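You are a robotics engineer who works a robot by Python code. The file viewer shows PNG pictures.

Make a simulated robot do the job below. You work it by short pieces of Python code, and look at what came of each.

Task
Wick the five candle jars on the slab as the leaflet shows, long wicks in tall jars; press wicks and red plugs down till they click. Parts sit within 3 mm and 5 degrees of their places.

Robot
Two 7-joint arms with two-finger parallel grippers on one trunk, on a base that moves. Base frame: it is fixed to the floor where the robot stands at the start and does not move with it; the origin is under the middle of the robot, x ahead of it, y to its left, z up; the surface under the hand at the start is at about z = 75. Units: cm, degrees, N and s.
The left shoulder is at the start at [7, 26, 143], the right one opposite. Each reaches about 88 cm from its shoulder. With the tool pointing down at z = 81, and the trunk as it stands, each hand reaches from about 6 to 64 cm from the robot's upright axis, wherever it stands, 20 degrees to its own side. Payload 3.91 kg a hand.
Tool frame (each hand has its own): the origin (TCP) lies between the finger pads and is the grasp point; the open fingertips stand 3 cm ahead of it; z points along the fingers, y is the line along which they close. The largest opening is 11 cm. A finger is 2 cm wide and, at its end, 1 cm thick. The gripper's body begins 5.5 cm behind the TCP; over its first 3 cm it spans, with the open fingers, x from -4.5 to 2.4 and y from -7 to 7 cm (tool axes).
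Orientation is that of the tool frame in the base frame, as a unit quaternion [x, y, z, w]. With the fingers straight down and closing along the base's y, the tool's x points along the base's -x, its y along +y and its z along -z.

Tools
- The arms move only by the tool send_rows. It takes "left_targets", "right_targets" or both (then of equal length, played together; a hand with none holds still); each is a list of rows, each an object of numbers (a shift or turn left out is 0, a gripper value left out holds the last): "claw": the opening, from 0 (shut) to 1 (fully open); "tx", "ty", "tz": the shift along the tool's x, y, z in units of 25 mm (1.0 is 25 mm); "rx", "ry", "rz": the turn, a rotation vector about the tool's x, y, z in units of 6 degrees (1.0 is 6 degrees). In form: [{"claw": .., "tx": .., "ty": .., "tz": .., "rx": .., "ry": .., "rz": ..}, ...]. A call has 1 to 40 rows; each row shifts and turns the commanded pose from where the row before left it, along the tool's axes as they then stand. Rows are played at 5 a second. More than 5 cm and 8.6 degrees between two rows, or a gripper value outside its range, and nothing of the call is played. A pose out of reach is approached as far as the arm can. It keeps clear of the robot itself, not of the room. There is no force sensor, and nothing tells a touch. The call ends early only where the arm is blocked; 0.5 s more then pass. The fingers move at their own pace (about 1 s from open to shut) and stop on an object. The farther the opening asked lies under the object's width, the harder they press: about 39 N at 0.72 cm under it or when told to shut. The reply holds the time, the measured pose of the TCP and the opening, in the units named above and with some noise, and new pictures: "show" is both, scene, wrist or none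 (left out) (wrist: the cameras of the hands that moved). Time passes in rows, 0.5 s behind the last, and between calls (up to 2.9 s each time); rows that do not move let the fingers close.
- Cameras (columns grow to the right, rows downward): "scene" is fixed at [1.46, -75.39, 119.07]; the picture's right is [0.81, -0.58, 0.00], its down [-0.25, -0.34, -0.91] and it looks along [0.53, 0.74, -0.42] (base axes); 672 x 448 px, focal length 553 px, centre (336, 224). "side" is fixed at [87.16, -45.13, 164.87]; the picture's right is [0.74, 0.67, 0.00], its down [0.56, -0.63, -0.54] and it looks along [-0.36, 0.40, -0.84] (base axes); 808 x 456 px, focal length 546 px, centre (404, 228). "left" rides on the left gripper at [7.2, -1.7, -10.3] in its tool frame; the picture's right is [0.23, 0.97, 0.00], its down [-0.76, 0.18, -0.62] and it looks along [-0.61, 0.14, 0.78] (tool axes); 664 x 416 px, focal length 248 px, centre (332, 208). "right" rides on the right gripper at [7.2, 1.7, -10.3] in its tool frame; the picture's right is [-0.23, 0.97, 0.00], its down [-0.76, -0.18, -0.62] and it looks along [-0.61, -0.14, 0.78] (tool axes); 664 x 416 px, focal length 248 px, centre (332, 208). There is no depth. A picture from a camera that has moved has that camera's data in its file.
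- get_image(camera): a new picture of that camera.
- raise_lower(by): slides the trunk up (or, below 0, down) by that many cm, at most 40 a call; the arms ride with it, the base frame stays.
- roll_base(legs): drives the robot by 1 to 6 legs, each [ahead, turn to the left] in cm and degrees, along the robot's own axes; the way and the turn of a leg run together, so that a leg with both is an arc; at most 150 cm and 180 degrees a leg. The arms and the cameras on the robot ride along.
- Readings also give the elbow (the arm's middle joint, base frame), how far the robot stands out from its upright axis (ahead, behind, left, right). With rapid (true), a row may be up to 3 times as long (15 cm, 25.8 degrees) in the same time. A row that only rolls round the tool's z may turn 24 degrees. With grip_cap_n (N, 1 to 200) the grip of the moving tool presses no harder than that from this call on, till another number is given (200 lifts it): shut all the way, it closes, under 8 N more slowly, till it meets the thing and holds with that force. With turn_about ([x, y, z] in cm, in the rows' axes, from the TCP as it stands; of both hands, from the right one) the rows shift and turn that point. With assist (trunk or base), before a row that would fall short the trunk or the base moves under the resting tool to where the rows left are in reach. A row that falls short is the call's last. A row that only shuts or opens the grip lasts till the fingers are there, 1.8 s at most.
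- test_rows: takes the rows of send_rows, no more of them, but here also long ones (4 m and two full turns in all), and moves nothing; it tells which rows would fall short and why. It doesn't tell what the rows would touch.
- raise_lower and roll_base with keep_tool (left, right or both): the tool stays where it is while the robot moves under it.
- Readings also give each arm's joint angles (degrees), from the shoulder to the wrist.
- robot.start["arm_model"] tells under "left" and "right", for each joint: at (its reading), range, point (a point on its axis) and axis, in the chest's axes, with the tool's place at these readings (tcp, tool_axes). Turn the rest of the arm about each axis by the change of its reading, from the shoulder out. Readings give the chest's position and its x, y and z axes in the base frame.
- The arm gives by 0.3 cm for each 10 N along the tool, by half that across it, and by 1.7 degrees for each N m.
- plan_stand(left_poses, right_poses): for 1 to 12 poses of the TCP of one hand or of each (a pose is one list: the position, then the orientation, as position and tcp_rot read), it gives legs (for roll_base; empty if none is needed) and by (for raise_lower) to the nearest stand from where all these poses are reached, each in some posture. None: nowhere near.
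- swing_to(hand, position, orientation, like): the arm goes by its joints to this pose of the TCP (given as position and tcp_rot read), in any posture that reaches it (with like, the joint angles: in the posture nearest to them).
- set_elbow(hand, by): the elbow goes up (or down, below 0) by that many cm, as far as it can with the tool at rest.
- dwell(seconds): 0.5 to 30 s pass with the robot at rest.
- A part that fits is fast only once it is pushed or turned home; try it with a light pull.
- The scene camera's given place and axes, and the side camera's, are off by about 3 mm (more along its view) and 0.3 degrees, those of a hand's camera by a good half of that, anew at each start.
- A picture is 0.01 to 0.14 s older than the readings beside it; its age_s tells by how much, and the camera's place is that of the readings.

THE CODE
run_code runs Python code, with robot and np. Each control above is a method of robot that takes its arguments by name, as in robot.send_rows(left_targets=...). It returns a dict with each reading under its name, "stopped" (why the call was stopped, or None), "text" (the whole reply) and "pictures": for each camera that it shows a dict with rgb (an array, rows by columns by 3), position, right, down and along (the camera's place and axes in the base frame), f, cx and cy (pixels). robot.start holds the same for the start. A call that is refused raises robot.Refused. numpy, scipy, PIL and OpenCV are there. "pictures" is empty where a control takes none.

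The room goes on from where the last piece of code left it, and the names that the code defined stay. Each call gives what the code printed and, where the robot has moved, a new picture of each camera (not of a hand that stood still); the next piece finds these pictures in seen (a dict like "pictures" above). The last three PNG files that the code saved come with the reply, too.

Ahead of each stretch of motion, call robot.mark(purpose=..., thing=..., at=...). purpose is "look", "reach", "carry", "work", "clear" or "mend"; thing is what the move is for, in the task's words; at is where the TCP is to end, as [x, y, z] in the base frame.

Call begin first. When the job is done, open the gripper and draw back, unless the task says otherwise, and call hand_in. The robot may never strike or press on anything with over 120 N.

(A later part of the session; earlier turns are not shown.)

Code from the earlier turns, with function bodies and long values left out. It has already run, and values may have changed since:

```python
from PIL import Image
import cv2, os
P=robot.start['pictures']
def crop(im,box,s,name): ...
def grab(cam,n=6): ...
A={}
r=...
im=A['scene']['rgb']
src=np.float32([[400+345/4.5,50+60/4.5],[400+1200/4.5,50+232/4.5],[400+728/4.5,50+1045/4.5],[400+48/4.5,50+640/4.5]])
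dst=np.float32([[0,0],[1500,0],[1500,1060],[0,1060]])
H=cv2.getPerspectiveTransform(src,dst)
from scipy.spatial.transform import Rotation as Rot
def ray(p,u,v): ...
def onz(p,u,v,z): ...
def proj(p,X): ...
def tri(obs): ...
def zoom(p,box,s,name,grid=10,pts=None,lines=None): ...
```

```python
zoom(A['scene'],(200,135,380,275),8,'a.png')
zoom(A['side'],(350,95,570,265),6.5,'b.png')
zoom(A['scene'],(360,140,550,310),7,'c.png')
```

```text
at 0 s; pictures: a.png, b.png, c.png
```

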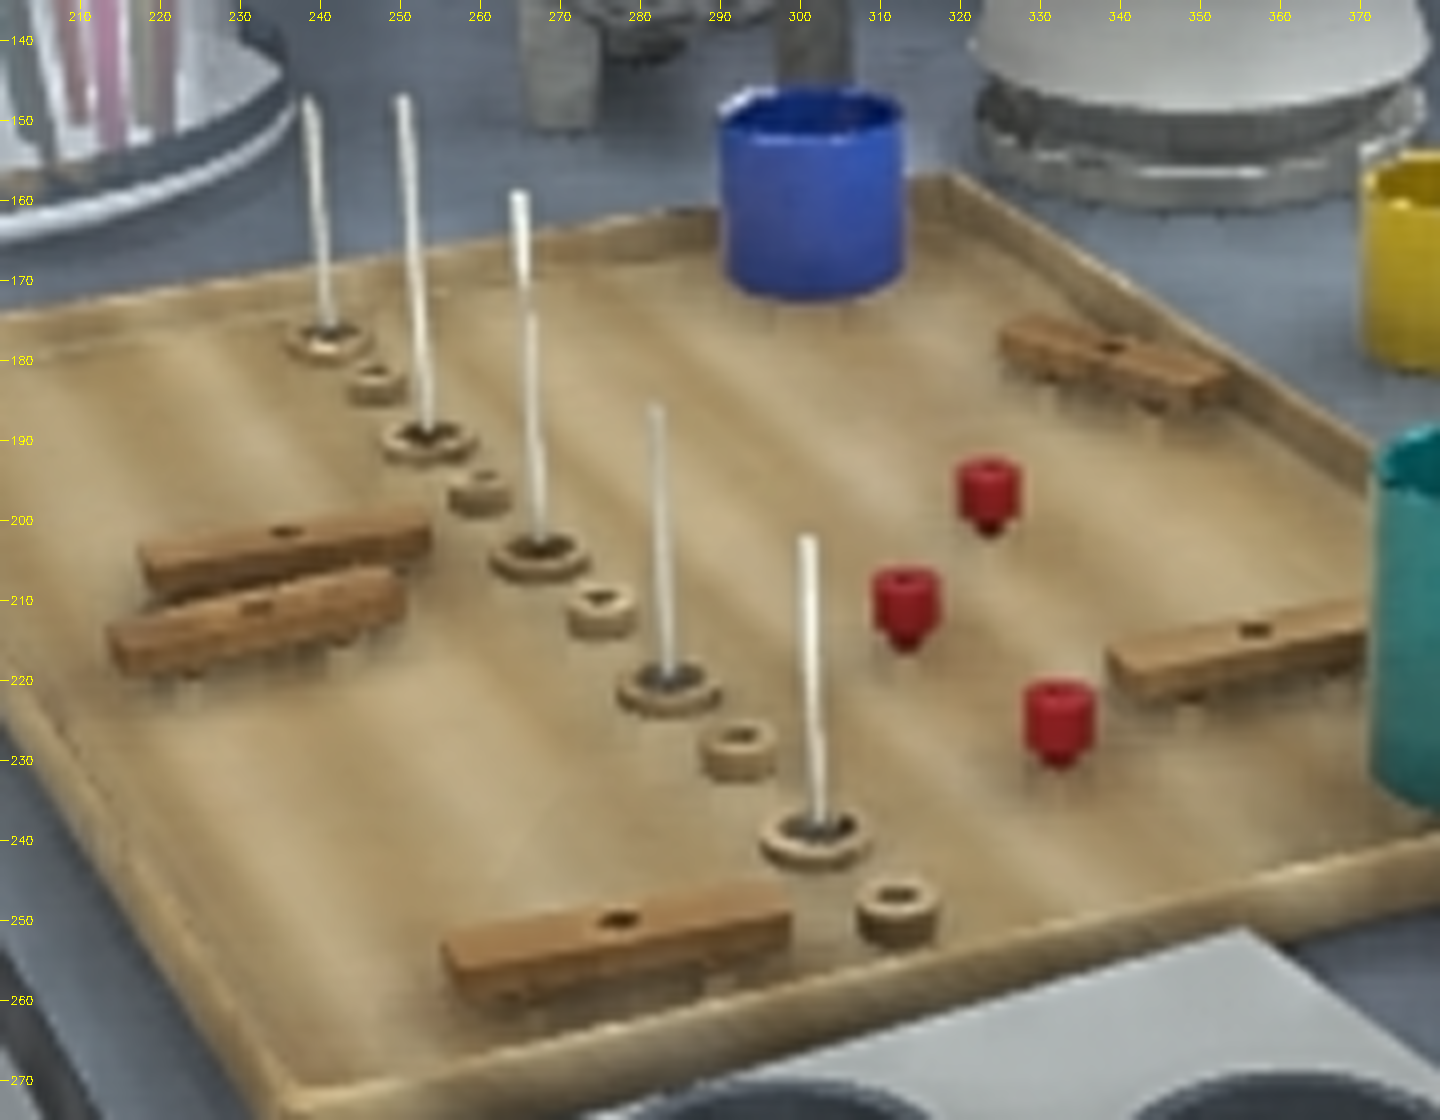

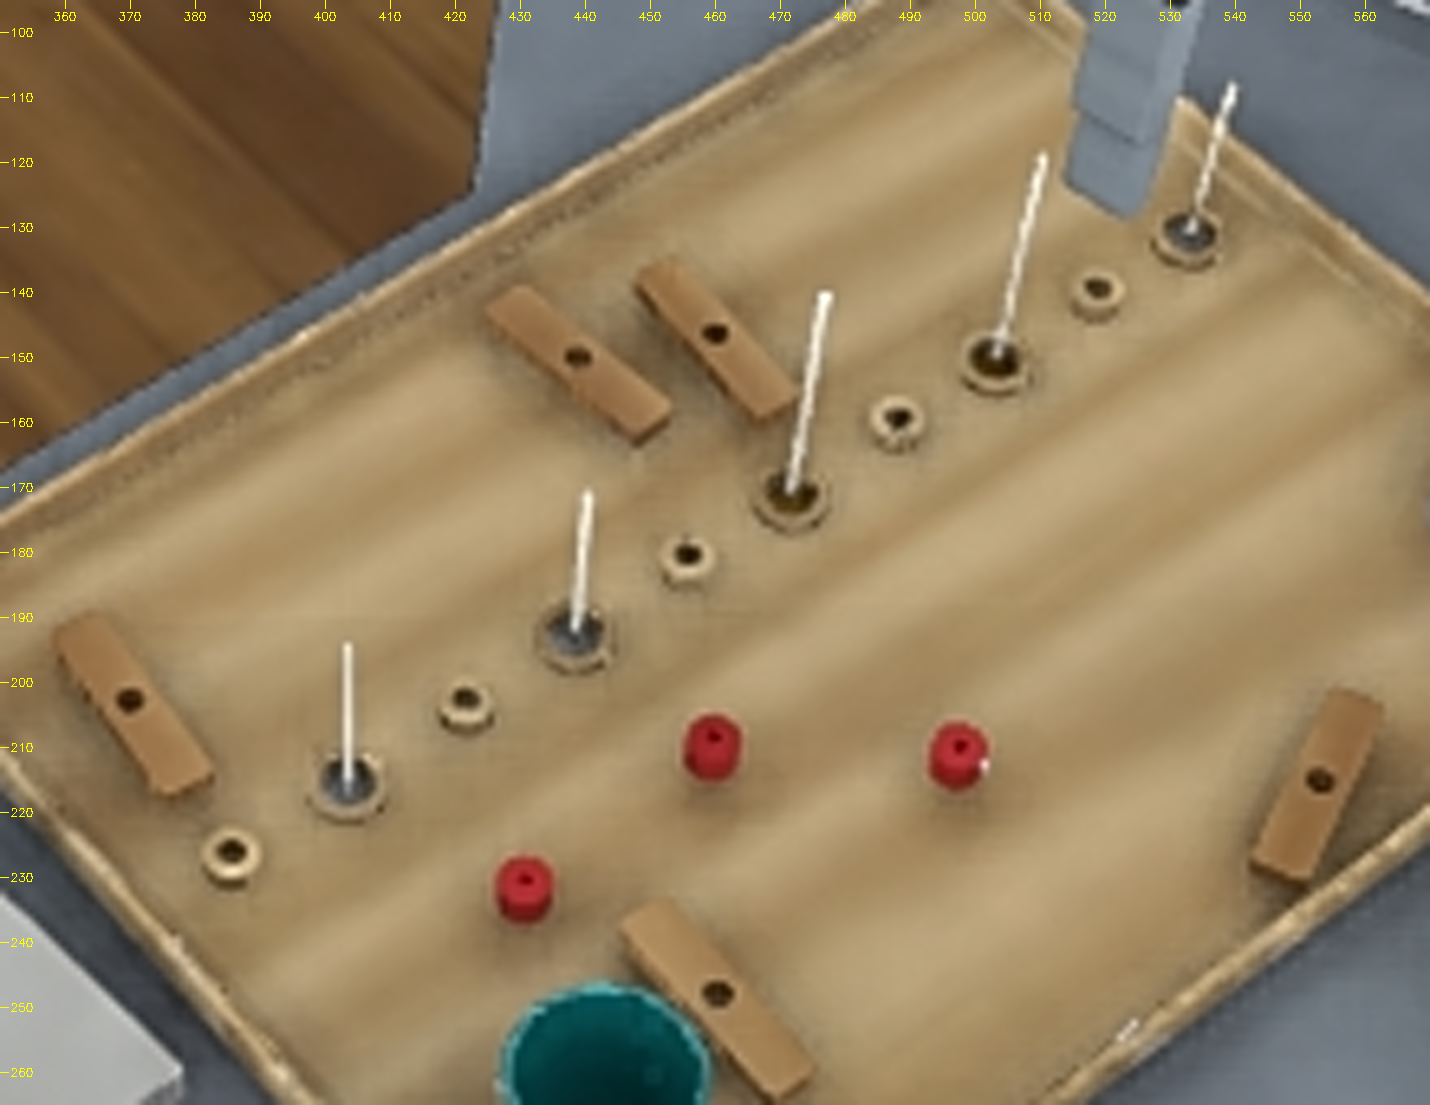

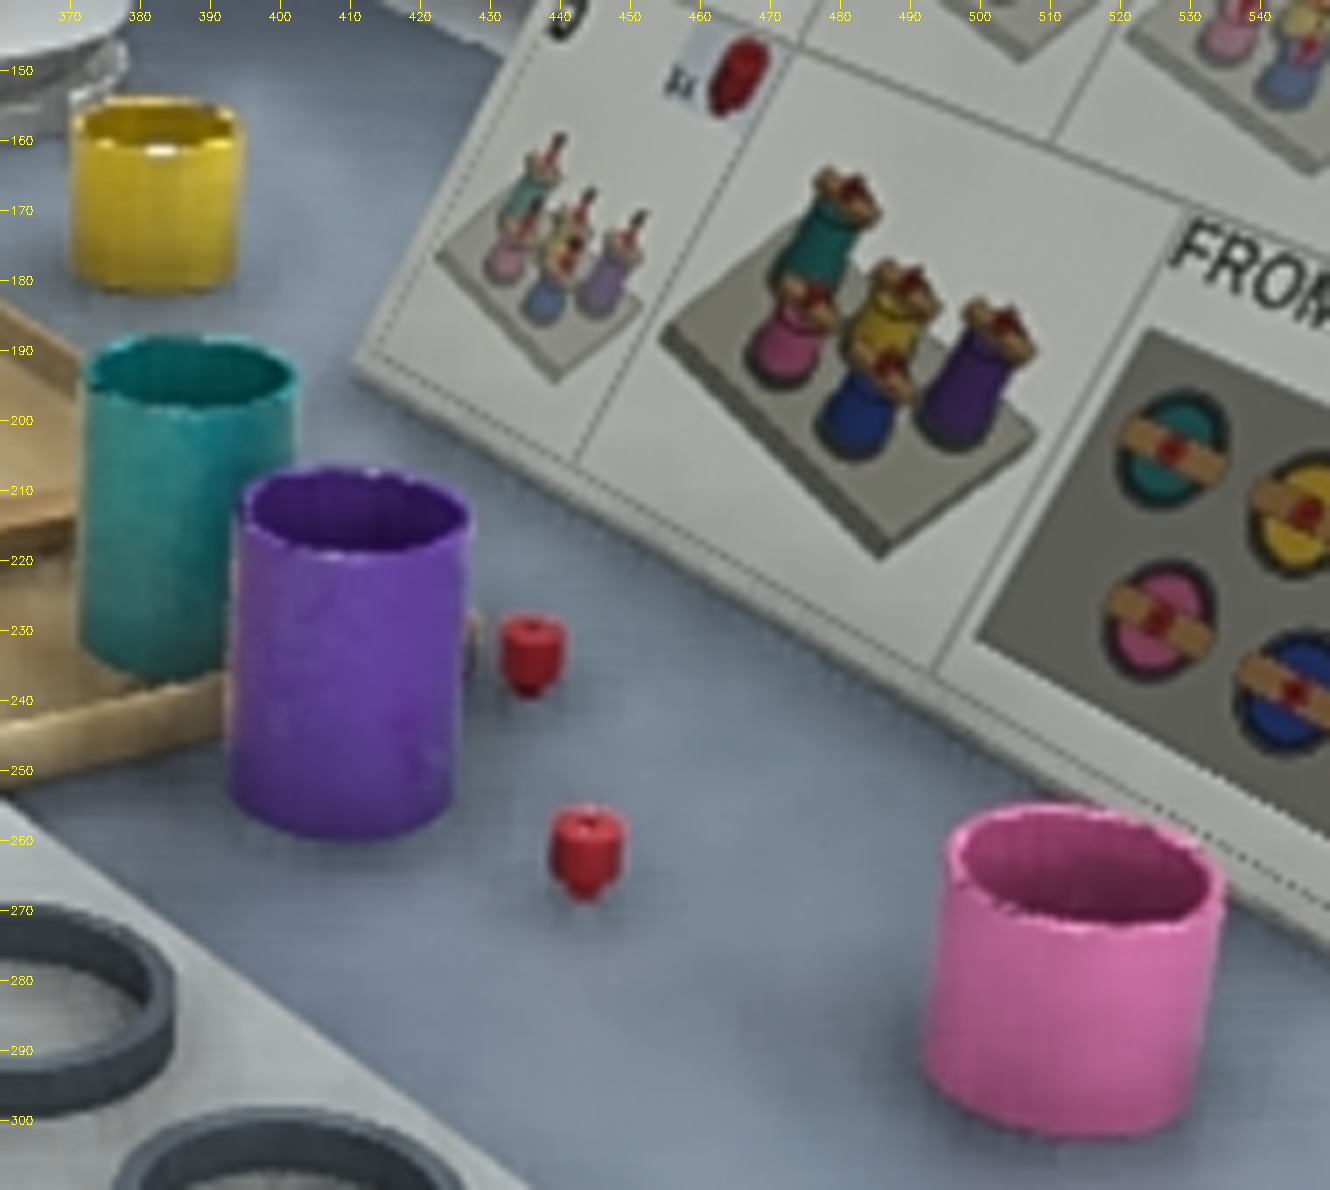

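```python
def za(x,y): return (200+x/8,135+y/8)
def zb(x,y): return (350+x/6.5,95+y/6.5)
def zc(x,y): return (360+x/7,140+y/7)
def zr(x,y): return (200+x/3.2,y/3.2)
def zl(x,y): return (x/2.8,y/2.8)
obs0={
'C1':{'scene':(357.8,404.9),'side':(182,291.5)},
'C2':{'scene':(486.9,347.8),'side':(242.8,367.5),'right':(240.6,90.6)},
'C3':{'scene':(355.6,250.9),'side':(378.2,259.5),'right':(458.1,55.9)},
'B1':{'scene':za(620,919),'side':zb(130,700)},
'B2':{'scene':za(257,607),'side':zb(578,357)},
'B3':{'scene':za(287,531),'side':zb(715,333)},
'B4':{'scene':za(1255,629),'side':zb(717,993),'right':zr(1081,343),'left':zl(569,119)},
'B5':{'scene':za(1111,347),'side':zb(1320,780),'right':zr(1425,434),'left':zl(911,382)},
'P1':{'scene':zc(589,820),'side':(170+1262/6,200+797/6),'right':zr(600,456)},
'P2':{'scene':zc(533,625),'side':(320+482/4,70+1013/4),'left':zl(281,207)},
'P3':{'scene':za(1060,689),'side':zb(526,880),'right':zr(1104,195),'left':zl(718,9)},
'P4':{'scene':za(906,577),'side':zb(714,737),'right':zr(1304,171)},
'P5':{'scene':za(988,466),'side':zb(960,746),'right':zr(1368,288),'left':zl(814,187)},
'H1':{'scene':za(898,895),'side':zb(232,851)},
'H2':{'scene':za(739,736),'side':zb(466,698)},
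'H3':{'scene':za(601,598),'side':zb(688,555)},
'H4':{'scene':za(482,478),'side':zb(898,418)},
'H5':{'scene':za(376,372),'side':zb(1098,289),'left':zl(1244,92)},
'W1t':{'scene':za(807,537),'side':zb(348,645)},
'W2t':{'scene':za(656,404),'side':zb(588,492)},
'W3t':{'scene':za(519,191),'side':zb(826,294)},
'W4t':{'scene':za(403,96),'side':zb(1043,155),'left':zl(1232,48)},
'W5t':{'scene':za(309,98),'side':zb(1233,86),'left':zl(1394,157)},
'W1b':{'scene':za(820,828),'side':zb(348,783)},
'W2b':{'scene':za(668,683),'side':zb(576,631)},
'W3b':{'scene':za(538,548),'side':zb(792,492)},
'W4b':{'scene':za(428,433),'side':zb(998,356),'left':zl(1158,45)},
'W5b':{'scene':za(327,334),'side':zb(1191,232),'left':zl(1318,138)},
}
for k,o in obs0.items():
    X,e=tri([(A[c],*uv) for c,uv in o.items()]); print(k,X,e)
zoom(A['side'],(310,230,480,420),6,'a.png')
zoom(A['side'],(550,130,640,290),6,'b.png')
```

```text
C1 [ 29.49 -40.03  77.14] [array([-1.4, -0.9]), array([-0.2,  1. ])]
C2 [ 48.36 -41.47  77.03] [array([-0.8, -0.8]), array([0.5, 1. ]), array([-0.8, -0.8])]
C3 [ 50.89 -11.89  77.04] [array([-0.5, -0.8]), array([0.4, 0.8]), array([-0.4, -0.9])]
B1 [40.79 -3.7  76.82] [array([-1.1, -0.8]), array([0. , 1.1])]
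B2 [42.07 15.89 76.63] [array([-1. , -0.8]), array([0.1, 1.2])]
B3 [44.74 19.64 76.69] [array([-0.9, -0.7]), array([0.1, 1.1])]
B4 [60.51  0.33 76.76] [array([-0.7, -0.2]), array([0.6, 0.9]), array([ 0.5, -0.3]), array([-0.9, -0.5])]
B5 [69.22 18.23 76.66] [array([-0.8, -0.2]), array([0.5, 0.8]), array([0.5, 0.1]), array([-0.6, -0.4])]
P1 [ 60.93 -21.97  77.07] [array([-0.9, -0.5]), array([0.3, 0.6]), array([-0.6,  0. ])]
P2 [ 67.45 -13.69  76.9 ] [array([-0.8,  0.1]), array([0.8, 0.7]), array([-1.3, -0.5])]
P3 [54.92  2.89 74.  ] [array([-8.2,  8.1]), array([14.8,  0.7]), array([11.7, -4.3]), array([-27.6, -10.3])]
P4 [54.96  6.82 77.29] [array([-0.5, -0.5]), array([-0. ,  1.1]), array([ 0.8, -0.6])]
P5 [60.62 11.66 77.19] [array([-0.7, -0.1]), array([0.4, 0.8]), array([ 1.1, -0.2]), array([-0.7, -0.3])]
H1 [46.56 -5.38 76.34] [array([-1. , -0.7]), array([-0. ,  1.1])]
H2 [48.06  3.48 76.27] [array([-1. , -0.7]), array([-0. ,  1.1])]
H3 [49.58 12.35 76.18] [array([-0.8, -0.6]), array([0., 1.])]
H4 [51.1  21.22 76.11] [array([-0.8, -0.7]), array([0. , 1.1])]
H5 [52.61 30.23 75.98] [array([-1. , -0.6]), array([0.2, 0.8]), array([-0.7,  0.2])]
W1t [47.27 -1.01 82.88] [array([-1. , -0.7]), array([0. , 1.1])]
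W2t [48.78  7.85 82.83] [array([-0.9, -0.7]), array([0. , 1.1])]
W3t [50.33 16.76 85.26] [array([-0.7, -0.6]), array([0. , 0.9])]
W4t [51.8  25.77 85.17] [array([-1. , -0.6]), array([0.4, 0.8]), array([-1. , -0.1])]
W5t [53.34 34.59 82.63] [array([-0.8, -0.5]), array([0.3, 0.5]), array([-1. ,  0.1])]
W1b [47.33 -1.09 75.97] [array([-1. , -0.7]), array([-0. ,  1.1])]
W2b [48.75  7.9  75.8 ] [array([-1.1, -0.9]), array([0. , 1.3])]
W3b [50.29 16.78 75.81] [array([-0.7, -0.6]), array([0. , 0.9])]
W4b [51.86 25.76 75.78] [array([-1. , -0.8]), array([0.3, 1.2]), array([-0.2, -0.3])]
W5b [53.36 34.69 75.64] [array([-0.8, -0.6]), array([0.4, 0.9]), array([-0.4, -0.5])]
at 0 s; pictures: a.png, b.png
```

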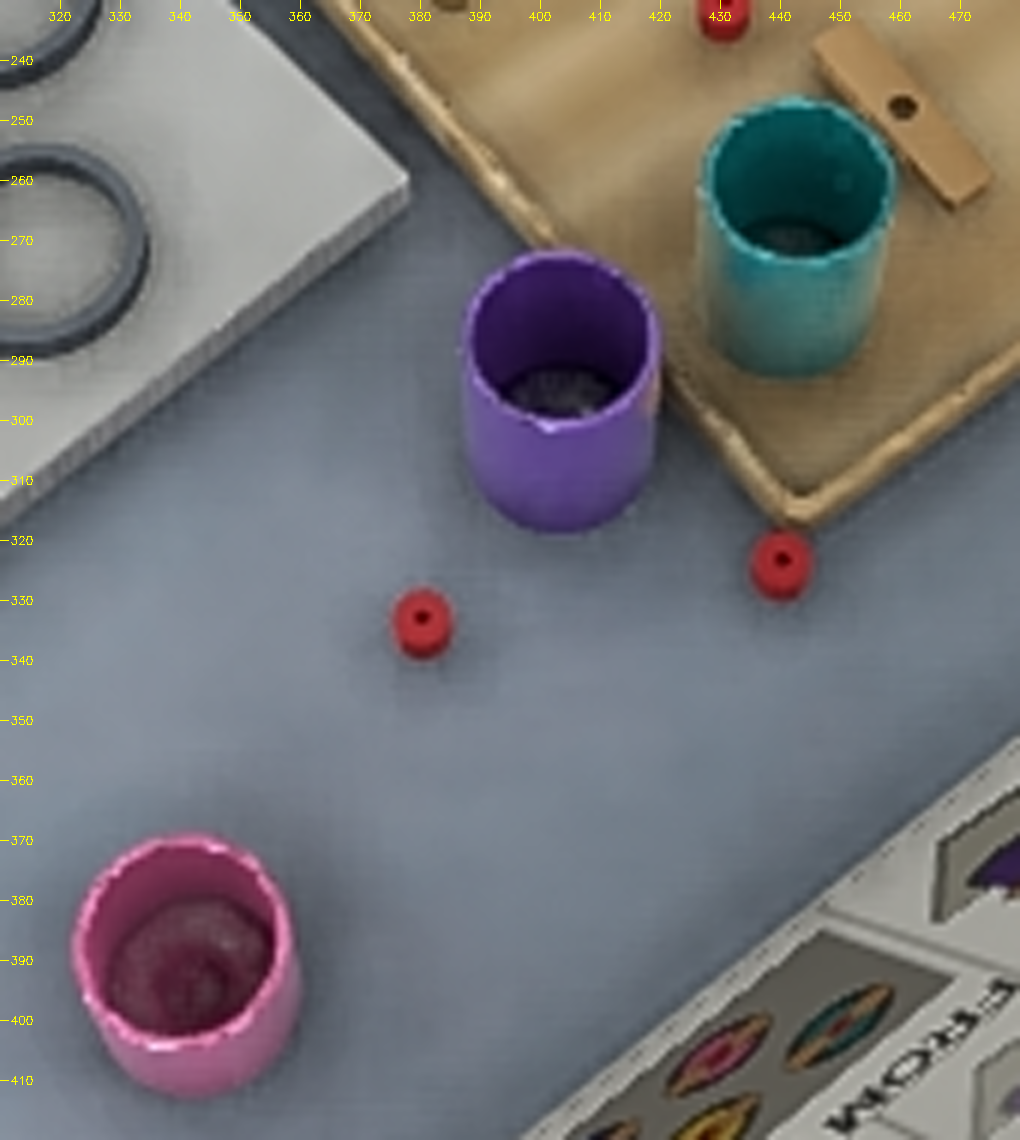

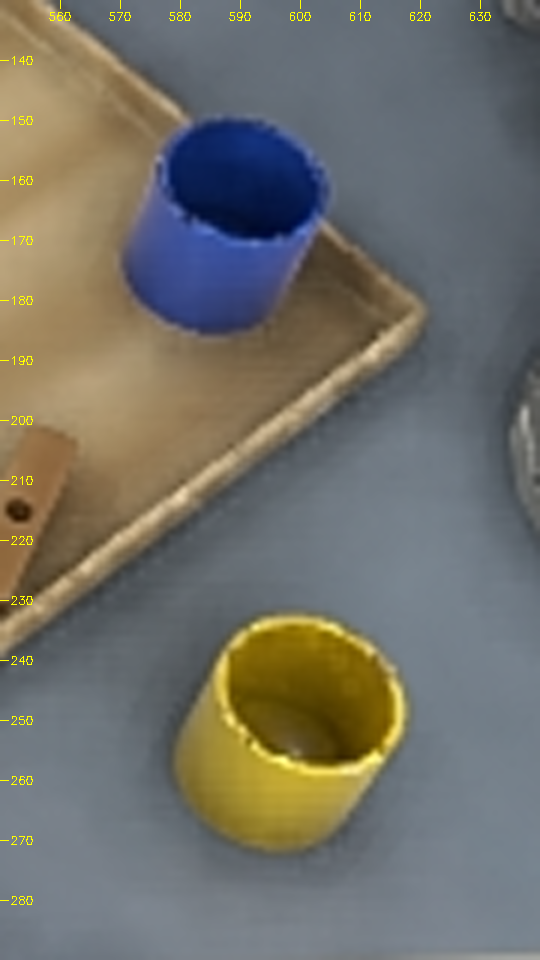

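```python
for c in ['left','right']:
    L=[robot.get_image(camera=c) for i in range(6)]
    print(L[0].keys())
    for r in L:
        p=r['pictures'][c]; print(c,p['position'],np.round(p['along'],4).tolist(),np.round(p['right'],4).tolist(),p['age_s'])
print(robot.start['text'])
obs0['P4']['left']=obs0['P3'].pop('left')
for k in ['P3','P4']:
    X,e=tri([(A[c],*uv) for c,uv in obs0[k].items()]); print(k,X,e)
```

```text
dict_keys(['stopped', 'text', 'taken', 'pictures'])
left [ 53.53  15.82 114.8 ] [0.6096, 0.141, -0.7802] [-0.2275, 0.9738, -0.0016] 0.028
left [ 53.53  15.82 114.8 ] [0.6096, 0.141, -0.7802] [-0.2275, 0.9738, -0.0016] 0.028
left [ 53.53  15.82 114.8 ] [0.6096, 0.141, -0.7802] [-0.2275, 0.9738, -0.0016] 0.028
left [ 53.53  15.82 114.8 ] [0.6096, 0.141, -0.7802] [-0.2275, 0.9738, -0.0016] 0.028
left [ 53.53  15.82 114.8 ] [0.6096, 0.141, -0.7802] [-0.2275, 0.9738, -0.0016] 0.028
left [ 53.53  15.82 114.8 ] [0.6096, 0.141, -0.7802] [-0.2275, 0.9738, -0.0016] 0.028
dict_keys(['stopped', 'text', 'taken', 'pictures'])
right [ 42.68 -26.63 114.75] [0.6089, -0.1447, -0.7799] [0.2265, 0.974, -0.0038] 0.016
right [ 42.68 -26.63 114.75] [0.6089, -0.1447, -0.7799] [0.2265, 0.974, -0.0038] 0.016
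right [ 42.68 -26.63 114.75] [0.6089, -0.1447, -0.7799] [0.2265, 0.974, -0.0038] 0.016
right [ 42.68 -26.63 114.75] [0.6089, -0.1447, -0.7799] [0.2265, 0.974, -0.0038] 0.016
right [ 42.68 -26.63 114.75] [0.6089, -0.1447, -0.7799] [0.2265, 0.974, -0.0038] 0.016
right [ 42.68 -26.63 114.75] [0.6089, -0.1447, -0.7799] [0.2265, 0.974, -0.0038] 0.016
time_s: 0.0
left_position: [60.72, 17.46, 104.67]
left_tcp_rot: [0.0, 1.0, 0.0, 0.002]
left_gripper_width: 10.99
left_joint angles: [36.9, -10.2, 4.5, 74.6, -29.3, -114.1, 29.6]
left_elbow: [31.65, 19.47, 114.75]
right_position: [50.05, -28.54, 104.4]
right_tcp_rot: [0.001, 1.0, -0.001, 0.001]
right_gripper_width: 11.02
right_joint angles: [73.3, 40.9, -88.6, 97.0, -81.4, -13.3, 144.8]
right_elbow: [36.31, -48.36, 134.28]
trunk travel left (down, up): [-94.0, 0.0]
robot x, y, heading: [-0.1, -0.11, 0.1]
stands out: [66.0, 28.4, 34.4, 53.8]
chest position: [0.03, 1.65, 143.17]
chest axes: [[1.0, 0.0, 0.0001], [0.0, 0.9999, -0.0118], [-0.0001, 0.0118, 0.9999]]
P3 [54.07 -0.83 77.39] [array([-0.6, -0.5]), array([-0.1,  0.9]), array([ 0.5, -0.3])]
P4 [54.99  6.94 77.19] [array([-0.7, -0.3]), array([0.5, 1.1]), array([ 1.1, -0.7]), array([-0.7, -0.5])]
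at 0 s; pictures: none, as the robot has not moved
```

```python
print(np.abs(robot.get_image(camera='left')['pictures']['left']['rgb'].astype(float)-robot.get_image(camera='left')['pictures']['left']['rgb']).mean())
c0={
'Jpurple':{'scene':zc(355,513),'side':(310+562/6,230+340/6)},
'Jteal':{'scene':zc(190,373),'side':(310+798/6,230+181/6),'right':zr(987,453),'left':zl(311,117)},
'Jpink':{'scene':zc(1084,868),'side':(310+184/6,230+942/6),'right':zr(393,574)},
'Jyellow':{'scene':zc(159,126),'side':(550+309/6,130+694/6),'left':zl(843,557),'right':zr(1336,647)},
'Jblue':{'scene':za(812,116),'side':(550+243/6,130+179/6),'left':zl(1153,439)},
'Rteal':{'scene':(240+715/5.5,240+620/5.5),'side':(170+316/6,200+537/6)},
'Ryellow':{'scene':(240+492/5.5,240+404/5.5),'side':(170+585/6,200+343/6)},
'Rpink':{'scene':(240+890/5.5,240+399/5.5),'side':(170+614/6,200+621/6)},
'Rblue':{'scene':(240+670/5.5,240+226/5.5),'side':(170+873/6,200+424/6)},
}
X0={}
for k,o in c0.items():
    X,e=tri([(A[c],*uv) for c,uv in o.items()]); print(k,X,e); X0[k]=X
X0['Rpurple']=onz(A['scene'],240+311/5.5,240+229/5.5,78.0);print(X0['Rpurple'])
for k,o in obs0.items(): X0[k]=tri([(A[c],*uv) for c,uv in o.items()])[0]
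# other points
def T2(s,d): return tri([(A['scene'],*s),(A['side'],*d)])
print('leaflet bl',T2(zc(353,362),(360+815/4.2,270+95/4.2)))
print('leaflet br',T2((400+728/4.5,50+1045/4.5),(360+30/4.2,270+735/4.2)))
for z in (95,98,101): print('leaflet tl',onz(A['side'],688,288,z), proj(A['scene'],onz(A['side'],688,288,z)))
for z in (95,98,101): print('leaflet tr',onz(A['scene'],666,101,z))
print('tray',T2(za(283,1100),(329.5,188)),T2(za(950,175),(620.5,181.5)),T2((174.5,179),(500,86)), onz(A['side'],443,316,76.3))
print('table edge',[onz(A['scene'],*uv,75) for uv in [(183,224),(0,196),(310,445)]], onz(A['side'],423,124,75), onz(A['side'],436,0,75),onz(A['side'],0,373,75))
print('white pot', onz(A['side'],672,208,75), onz(A['scene'],350,152,75), 'pens',onz(A['scene'],188,152,75),'grey pot',onz(A['scene'],283,143,75))
```

```text
7.716192896586345
Jpurple [ 59.83 -14.92  82.49] [array([-0.7, -0.4]), array([-0.1,  0.8])]
Jteal [61.63 -6.76 82.94] [array([-1. , -0.2]), array([0.2, 0.6]), array([-0.4,  0. ]), array([-0.5,  0.3])]
Jpink [ 63.42 -33.31  80.13] [array([-1. , -0.6]), array([0.8, 0.5]), array([-1.1, -0.3])]
Jyellow [80.07 16.3  79.8 ] [array([-1. , -0.1]), array([0.5, 0.5]), array([-0.5, -0.4]), array([-0.3,  0.5])]
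Jblue [68.02 31.69 80.22] [array([-0.9, -0.6]), array([-0.1,  1.2]), array([-0.2,  0.4])]
Rteal [ 35.16 -35.06  78.2 ] [array([-1.1, -0.6]), array([-0.1,  0.8])]
Ryellow [ 36.   -25.54  78.15] [array([-1.2, -0.8]), array([-0.1,  1. ])]
Rpink [ 43.72 -31.    78.23] [array([-1.2, -0.7]), array([-0.2,  1. ])]
Rblue [ 44.51 -21.57  78.15] [array([-0.9, -0.6]), array([-0.1,  0.9])]
[ 36.93 -16.22  78.  ]
leaflet bl (array([78.49,  4.85, 75.66]), [array([-0.6, -0.4]), array([-0.1,  0.8])])
leaflet br (array([ 71.55, -36.39,  75.69]), [array([-0.9, -0.4]), array([-0.3,  0.9])])
leaflet tl [94.03  7.47 95.  ] [459.67  89.55]
leaflet tl [93.73  5.21 98.  ] [468.02  77.14]
leaflet tl [ 93.44   2.95 101.  ] [476.81  64.07]
leaflet tr [118.84 -24.33  95.  ]
leaflet tr [104.21 -30.69  98.  ]
leaflet tr [ 89.58 -37.06 101.  ]
tray (array([31.96, -6.29, 76.58]), [array([-0.3, -0.2]), array([0. , 0.3])]) (array([74.71, 34.32, 76.45]), [array([-0.7, -0.6]), array([-0. ,  1.1])]) (array([39.9 , 40.4 , 76.25]), [array([-0.7, -0.6]), array([0.1, 0.8])]) [ 66.59 -12.14  76.3 ]
table edge [array([33.28, 18.65, 75.  ]), array([ 7.04, 54.89, 75.  ]), array([ 23.53, -40.1 ,  75.  ])] [33.54 20.67 75.  ] [ 6.86 56.69 75.  ] [ 17.88 -69.09  75.  ]
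white pot [85.42 36.89 75.  ] [86.08 36.18 75.  ] pens [51.42 61.05 75.  ] grey pot [75.96 53.57 75.  ]
at 0 s; pictures: none, as the robot has not moved
```

```python
lib=r'''
from scipy.optimize import least_squares
from scipy.ndimage import map_coordinates, gaussian_filter
def Rof(p):
    R=np.stack([p['right'],p['down'],p['along']],1)
    U,_,Vt=np.linalg.svd(R); return U@Vt
def withpose(p,o,R):
    q=dict(p);q['position']=o;q['right']=R[:,0];q['down']=R[:,1];q['along']=R[:,2];return q
def corr(p,c):
    # c: 3 shift (camera axes, cm), 3 turn (camera axes, deg)
    R=Rof(p); return withpose(p,np.asarray(p['position'])+R@c[:3],R@Rot.from_rotvec(np.radians(c[3:6])).as_matrix())
def circ(C,r,th):
    th=np.asarray(th); return np.stack([C[0]+r*np.cos(th),C[1]+r*np.sin(th),np.full(th.shape,C[2])],-1)
TH=np.linspace(0,2*np.pi,73)
def samp(im,uv):
    uv=np.asarray(uv)
    if im.ndim==2: return map_coordinates(im,[uv[...,1]-.5,uv[...,0]-.5],order=3 if False else 1,mode='nearest')
    return np.stack([map_coordinates(im[...,k],[uv[...,1]-.5,uv[...,0]-.5],order=1,mode='nearest') for k in range(im.shape[2])],-1)
def edges(im,uv,nrm,w=2.0,sign=0,thr=4):
    # strongest gradient along normal; im scalar image; sign +1: rises along the normal
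    s=np.arange(-w-.5,w+.51,.125)
    tg=np.stack([-nrm[:,1],nrm[:,0]],1)
    V=np.mean([samp(im,uv[:,None,:]+s[None,:,None]*nrm[:,None,:]+t*tg[:,None,:]) for t in (-.5,0,.5)],0)
    from scipy.ndimage import gaussian_filter1d
    G=gaussian_filter1d(V,4,axis=1,order=1,mode='nearest')*8
    if G.ndim==3: G=np.linalg.norm(G,axis=2)
    else: G=G*sign if sign else np.abs(G)
    i=np.argmax(G[:,4:-4],1)+4
    g=G[np.arange(len(i)),i]
    ok=(i>4)&(i<len(s)-5)&(g>thr)&(uv[:,0]>2)&(uv[:,1]>2)&(uv[:,0]<im.shape[1]-2)&(uv[:,1]<im.shape[0]-2)
    return uv+s[i][:,None]*nrm,ok,g
def circ_uvn(p,C,r,th):
    uv=proj(p,circ(C,r,th)); t=proj(p,circ(C,r,th+1e-3))-uv
    n=np.stack([t[:,1],-t[:,0]],1); n/=np.linalg.norm(n,axis=1)[:,None]
    out=proj(p,circ(C,r*1.01,th))-uv
    n*=np.sign((n*out).sum(1))[:,None]
    return uv,n
def circ_res(p,C,r,th,E):
    uv,n=circ_uvn(p,C,r,th); return ((E-uv)*n).sum(1)
def facing(p,C,th):
    # >0 where the outer wall at th faces the camera
    d=np.asarray(p['position'])[:2]-np.asarray(C)[:2]; D=np.linalg.norm(d)
    return np.cos(th)*d[0]+np.sin(th)*d[1]
def cyl_lines(p,C,r,z0,z1):
    d=np.asarray(p['position'])[:2]-np.asarray(C)[:2]; D=np.linalg.norm(d)
    L=[]
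    if D>r:
        a=np.arctan2(d[1],d[0]);b=np.arccos(r/D)
        for t in (a+b,a-b): L.append(np.array([[C[0]+r*np.cos(t),C[1]+r*np.sin(t),z] for z in (z0,z1)]))
    return L
def tile(ims,name,cols=None):
    cols=cols or len(ims)
    h=max(i.shape[0] for i in ims);w=max(i.shape[1] for i in ims)
    rows=(len(ims)+cols-1)//cols
    T=np.zeros((rows*h,cols*w,3),np.uint8)
    for k,i in enumerate(ims):
        T[k//cols*h:k//cols*h+i.shape[0],k%cols*w:k%cols*w+i.shape[1]]=i
    Image.fromarray(T).save(name)
def around(p,X,half,s,**k):
    u,v=proj(p,X); return zoom(p,(u-half,v-half,u+half,v+half),s,None,**k)
'''
exec(lib)
for c in ['scene','side','left','right']: A[c],_=grab(c,24)
A0=dict(A)
# point-only bundle fit first
pts={k:dict(v) for k,v in obs0.items()}
names=list(pts)
cams=['scene','side','left','right']
sig={'scene':[.25,.25,.45,.25,.25,.25],'side':[.25,.25,.45,.25,.25,.25],'left':[.15,.15,.25,.15,.15,.15],'right':[.15,.15,.25,.15,.15,.15]}
def res(x):
    cc={c:corr(A[c],x[6*i:6*i+6]) for i,c in enumerate(cams)}
    X={k:x[24+3*i:27+3*i] for i,k in enumerate(names)}
    r=[x[6*i:6*i+6]/sig[c] for i,c in enumerate(cams)]
    for k in names:
        for c,uv in pts[k].items(): r.append((proj(cc[c],X[k])-uv)/.3)
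    for g in (['C1','C2','C3'],['B1','B2','B3','B4','B5'],['P1','P2'],['P3','P4','P5'],['H1','H2','H3','H4','H5'],['W1t','W2t','W5t'],['W3t','W4t']):
        z=np.array([X[k][2] for k in g]); r.append((z-z.mean())/.03)
    return np.concatenate(r)
x0=np.concatenate([np.zeros(24)]+[X0[k] for k in names])
s=least_squares(res,x0,loss='soft_l1')
CC={c:s.x[6*i:6*i+6] for i,c in enumerate(cams)}
print(CC,s.cost)
X1={k:s.x[24+3*i:27+3*i] for i,k in enumerate(names)}
for k in names: print(k,X1[k],[np.round(proj(corr(A[c],CC[c]),X1[k])-uv,1) for c,uv in pts[k].items()])
B={c:corr(A[c],CC[c]) for c in cams}
for k,o in c0.items():
    X,e=tri([(B[c],*uv) for c,uv in o.items()]); print(k,X,e); X1[k]=X
X1['Rpurple']=onz(B['scene'],240+311/5.5,240+229/5.5,X1['Rteal'][2]);print(X1['Rpurple'])
```

```text
{'scene': array([ 0.04,  0.04, -0.07,  0.09, -0.13,  0.34]), 'side': array([ 0.1 , -0.02,  0.11, -0.09,  0.06, -0.19]), 'left': array([-0.02,  0.01,  0.04,  0.02,  0.01,  0.03]), 'right': array([-0.  , -0.02, -0.13,  0.04,  0.06,  0.17])} 14.937644152388044
C1 [ 29.6  -39.82  76.83] [array([0.1, 0.1]), array([ 0.1, -0.1])]
C2 [ 48.39 -41.37  76.81] [array([ 0.2, -0.2]), array([-0.4, -0. ]), array([ 0.2, -0.1])]
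C3 [ 50.99 -11.61  76.83] [array([0.1, 0. ]), array([ 0.6, -0.1]), array([-0.2, -0.2])]
B1 [40.87 -3.5  76.76] [array([ 0., -0.]), array([-0.,  0.])]
B2 [42.13 16.   76.75] [array([ 0.1, -0.3]), array([-0.1, -0.1])]
B3 [44.79 19.79 76.76] [array([ 0., -0.]), array([-0., -0.])]
B4 [60.54  0.46 76.77] [array([-0.,  0.]), array([0.1, 0.1]), array([-0.1, -0. ]), array([ 0.1, -0. ])]
B5 [69.23 18.33 76.76] [array([-0.2, -0.1]), array([0., 0.]), array([-0.1,  0. ]), array([0., 0.])]
P1 [ 61.04 -21.78  76.85] [array([-0.2,  0.1]), array([ 0.1, -0.1]), array([-0.2,  0.2])]
P2 [ 67.51 -13.57  76.85] [array([-0. ,  0.1]), array([ 0., -0.]), array([-0.,  0.])]
P3 [54.13 -0.58 77.27] [array([-0. ,  0.3]), array([-0.1, -0. ]), array([0.1, 0.1])]
P4 [55.03  7.04 77.26] [array([0.2, 0. ]), array([0. , 0.1]), array([ 0.1, -0. ]), array([ 0. , -0.1])]
P5 [60.65 11.75 77.26] [array([0.1, 0.3]), array([-0.1, -0. ]), array([0.2, 0. ]), array([-0.1,  0.1])]
H1 [46.65 -5.14 76.2 ] [array([-0.1,  0.1]), array([0.1, 0.1])]
H2 [48.14  3.7  76.2 ] [array([-0.1,  0. ]), array([0. , 0.1])]
H3 [49.64 12.54 76.19] [array([ 0., -0.]), array([-0. , -0.1])]
H4 [51.14 21.37 76.19] [array([ 0. , -0.1]), array([-0.,  0.])]
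H5 [52.62 30.21 76.19] [array([-0. , -0.1]), array([-0.3, -0.2]), array([-0. ,  0.1])]
W1t [47.36 -0.83 82.84] [array([-0.1, -0.1]), array([0. , 0.2])]
W2t [48.85  8.01 82.84] [array([-0.1, -0.1]), array([0. , 0.2])]
W3t [50.39 16.88 85.32] [array([0. , 0.1]), array([ 0. , -0.1])]
W4t [51.83 25.79 85.32] [array([-0.2,  0. ]), array([ 0.1, -0.2]), array([-0.1,  0. ])]
W5t [53.34 34.55 82.84] [array([0. , 0.1]), array([-0.1, -0.5]), array([-0. ,  0.1])]
W1b [47.41 -0.87 75.9 ] [array([-0., -0.]), array([-0. ,  0.1])]
W2b [48.83  8.1  75.77] [array([-0.2, -0.1]), array([-0. ,  0.3])]
W3b [50.34 16.96 75.85] [array([0.1, 0.1]), array([-0. , -0.1])]
W4b [51.91 25.77 75.91] [array([ 0.1, -0.1]), array([-0.1,  0.4]), array([ 0.2, -0. ])]
W5b [53.41 34.67 75.81] [array([ 0.3, -0. ]), array([0.1, 0.1]), array([ 0.1, -0.1])]
Jpurple [ 59.96 -14.71  82.36] [array([-0.1, -0.1]), array([-0. ,  0.1])]
Jteal [61.67 -6.64 82.94] [array([-0.4, -0.1]), array([-0.3, -0.3]), array([-0.8,  0.3]), array([0.6, 0.9])]
Jpink [ 63.54 -33.18  79.89] [array([-0.1, -0.2]), array([0.3, 0.1]), array([-0.3, -0.1])]
Jyellow [80.09 16.38 79.88] [array([-0.4, -0.1]), array([-0.1, -0. ]), array([0. , 0.1]), array([-0.8,  0.3])]
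Jblue [68.02 31.71 80.35] [array([-0.3, -0.1]), array([-0.6,  0.5]), array([0.3, 0.8])]
Rteal [ 35.28 -34.85  77.95] [array([0.2, 0.1]), array([ 0. , -0.2])]
Ryellow [ 36.1  -25.33  77.96] [array([0.1, 0.1]), array([ 0. , -0.1])]
Rpink [ 43.85 -30.79  78.  ] [array([-0.1, -0.1]), array([-0. ,  0.1])]
Rblue [ 44.63 -21.34  77.97] [array([0.1, 0.1]), array([ 0. , -0.1])]
[ 36.94 -15.82  77.95]
at 0 s; pictures: none, as the robot has not moved
```

```python
def ring_edges(p,C,ro,ri,zb,w=1.5):
    im=p['f32'].mean(2); out=[]
    th=np.linspace(0,2*np.pi,48,endpoint=False)
    f=facing(p,C,th)
    D=np.linalg.norm(np.asarray(p['position'])[:2]-C[:2])
    # outer top (far side), outer bottom (near side), inner top (near side), inner bottom(far side)
    for kind,r,z,m,sg in (('ot',ro,C[2],f<ro-.3*D,1),('ob',ro,zb,f>ro+.3*D,1),('it',ri,C[2],f>ri+.3*D if D>ri*1.5 else f<-1e9,-1),('ib',ri,zb,f<ri-.3*D,-1)):
        if m.sum()==0: continue
        uv,n=circ_uvn(p,[C[0],C[1],z],r,th[m])
        E,ok,g=edges(im,uv,n,w,sg,thr=8)
        if ok.sum(): out.append((kind,th[m][ok],E[ok]))
    return out
RN=['Rteal','Ryellow','Rpurple','Rpink','Rblue']
x=np.concatenate([[3.35,2.8,77.97,76.82]]+[X1[k][:2] for k in RN])
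for it in range(3):
    O=[]
    for i,k in enumerate(RN):
        C=np.array([*x[4+2*i:6+2*i],x[2]])
        for c in ['scene','side']+(['right'] if k in('Rpink','Rblue') else []):
            for kind,th,E in ring_edges(B[c],C,x[0],x[1],x[3]): O.append((i,c,kind,th,E))
    def res(x):
        return np.concatenate([circ_res(B[c],[*x[4+2*i:6+2*i],x[2] if kind[1]=='t' else x[3]],x[0] if kind[0]=='o' else x[1],th,E) for i,c,kind,th,E in O])
    s=least_squares(res,x,loss='cauchy',f_scale=.3);x=s.x
    print(x,np.median(np.abs(s.fun)))
ringfit=x.copy()
L=lambda c:[proj(B[c],circ([*x[4+2*i:6+2*i],x[2]],r,TH)) for i in range(5) for r in x[:2]]
zoom(B['scene'],(260,255,440,390),7,'a.png',lines=L('scene'))
ims=[]
for k in ['Jpurple','Jteal','Jpink','Jyellow','Jblue']:
    for c in ['scene','side']:
        C=X1[k];h=7.5 if k in('Jpurple','Jteal') else 5
        ims.append(around(B[c],C-[0,0,h/2],32,5,grid=0,lines=[proj(B[c],circ(C,2.6,TH)),proj(B[c],circ(C-[0,0,h],2.6,TH))]))
tile(ims,'b.png',4)
```

```text
[  3.39   2.83  78.08  76.94  35.23 -34.83  36.04 -25.37  36.85 -15.93  43.81 -30.77  44.62 -21.32] 0.139970630721393
[  3.4    2.83  78.08  76.94  35.23 -34.83  36.04 -25.37  36.84 -15.93  43.81 -30.77  44.62 -21.33] 0.12852260988819694
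[  3.39   2.83  78.08  76.94  35.23 -34.83  36.04 -25.38  36.84 -15.93  43.81 -30.77  44.62 -21.33] 0.12499468924120892
at 0 s; pictures: a.png, b.png
```

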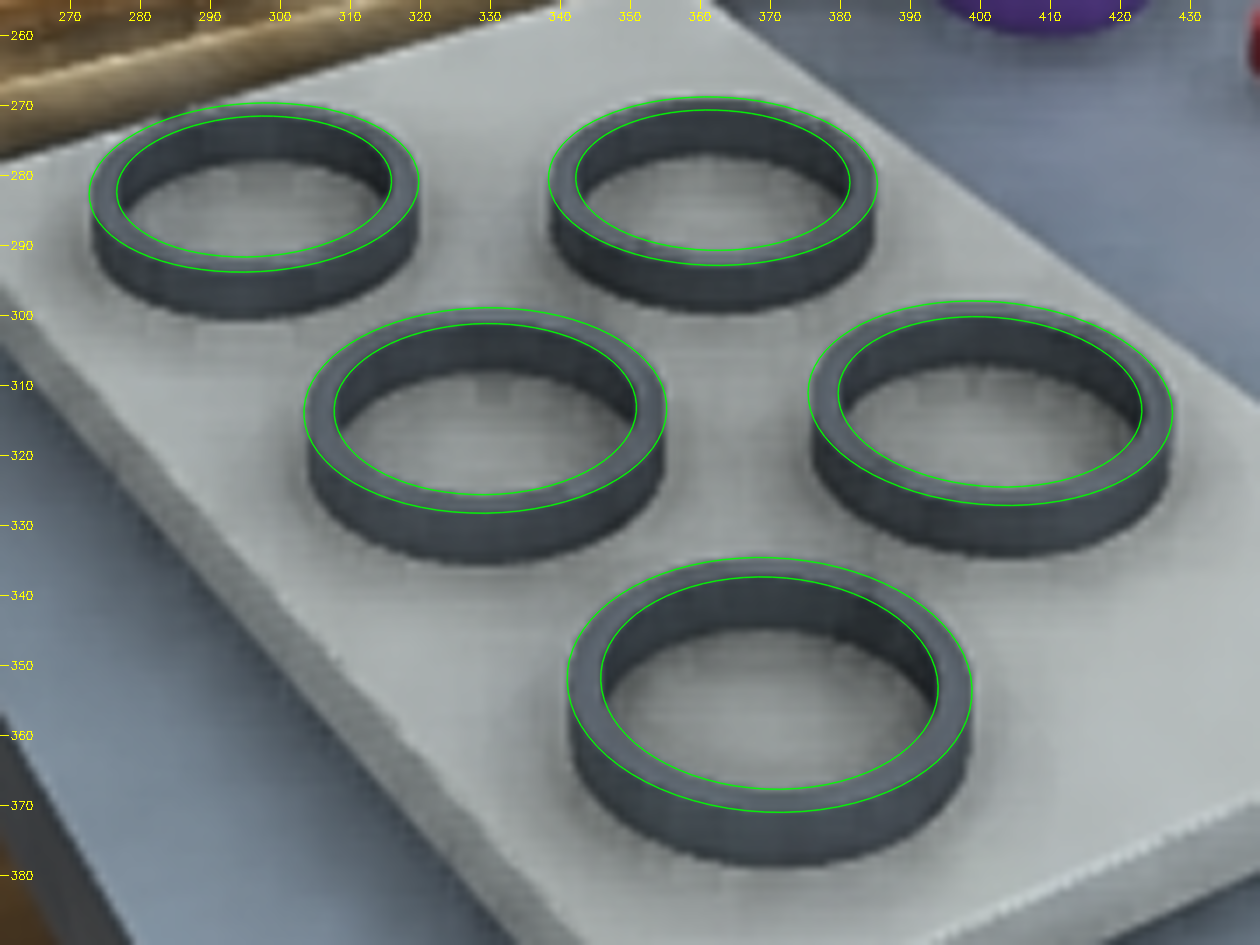

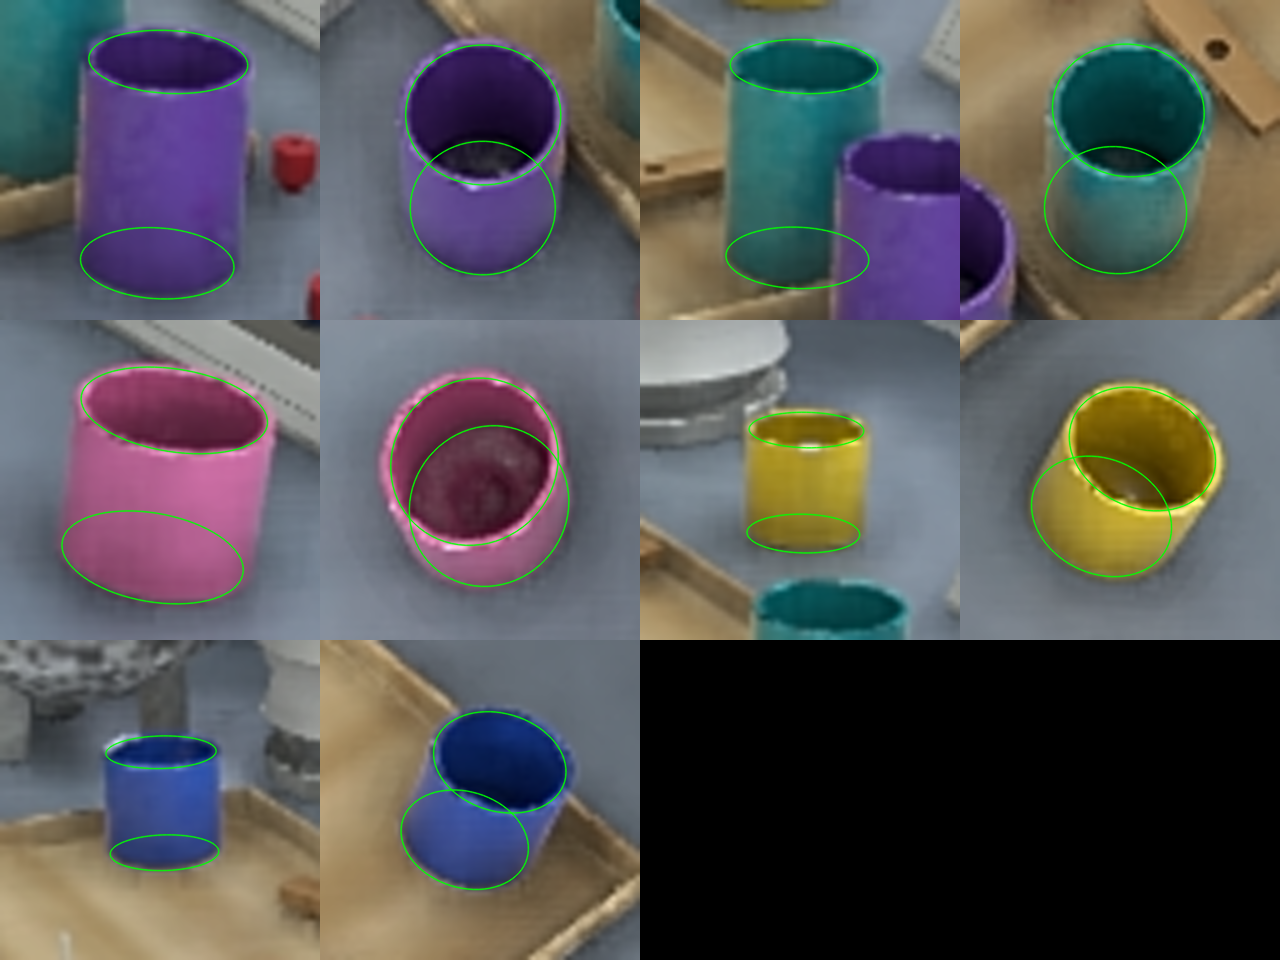

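```python
lib2=r'''
R0=np.diag([-1.,1,-1])
def ori(yaw=0,pitch=0):
    # yaw about vertical (deg, left +); pitch: fingers lean away from the camera side (forward)
    return Rot.from_euler('z',yaw,degrees=True).as_matrix()@Rot.from_euler('y',-pitch,degrees=True).as_matrix()@R0
def pose7(p,R): return [float(a) for a in p]+[float(a) for a in Rot.from_matrix(R).as_quat()]
'''
exec(lib2)
print(ori(0,30))
def ps(**k):
    r=robot.plan_stand(**{a:[pose7(p,ori(*o)) for p,o in b] for a,b in k.items()}); print(r['text'])
ps(left_poses=[((80.1,16.4,80.3),(0,0)),((68,31.7,80.7),(0,0)),((36,-25.4,82.3),(-45,0))])
ps(left_poses=[((80.1,16.4,80.3),(0,25)),((68,31.7,80.7),(0,0)),((36,-25.4,82.3),(-45,25))])
ps(right_poses=[((63.5,-33.2,80.3),(0,0)),((61.7,-6.6,83),(0,0)),((67.5,-13.6,78.8),(0,0)),((60.5,.5,78.8),(0,0)),((54,-.6,78.8),(0,0))])
ps(right_poses=[((63.5,-33.2,80.3),(0,0)),((61.7,-6.6,83),(0,0)),((67.5,-13.6,78.8),(0,0)),((60.5,.5,78.8),(0,0)),((54,-.6,78.8),(0,0))],left_poses=[((80.1,16.4,80.3),(0,0)),((68,31.7,80.7),(0,0)),((36,-25.4,82.3),(-45,0)),((35.2,-34.8,86),(-45,0))])
print(robot.test_rows(right_targets=[{'tx':-5,'ty':-2,'tz':9.6}]))
print('floor things',[onz(B['scene'],*uv,0) for uv in [(184,429),(275,405),(125,446),(233,333),(0,410)]])
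zoom(A['scene'],(0,170,340,448),4,'a.png',grid=20)
```

```text
[[-0.87  0.    0.5 ]
 [ 0.    1.    0.  ]
 [-0.5   0.   -0.87]]
legs: [[0.0, -60.0]]
by: -40.0
legs: [[0.0, -90.0], [-7.5, 0.0], [0.0, 60.0]]
by: -30.0
legs: [[0.0, 30.0]]
by: -20.0
legs: None
by: None
{'stopped': None, 'text': 'right hand would fall short: row 1 (row 1: joint 3 at its end (1 is at the shoulder); short by 3.2 cm and 0.0 degrees; the last pose is in reach with the trunk moved by -15.0 cm; with assist the robot looks for a place from which the rows are in reach)', 'right hand would fall short': 'row 1 (row 1: joint 3 at its end (1 is at the shoulder); short by 3.2 cm and 0.0 degrees; the last pose is in reach with the trunk moved by -15.0 cm; with assist the robot looks for a place from which the rows are in reach)', 'pictures': {}}
floor things [array([34.83, 46.7 , -0.  ]), array([60.66, 39.71,  0.  ]), array([19.3 , 50.35,  0.  ]), array([66.6, 80.2,  0. ]), array([-6.85, 86.33, -0.  ])]
at 0 s; pictures: scene, side, a.png
```

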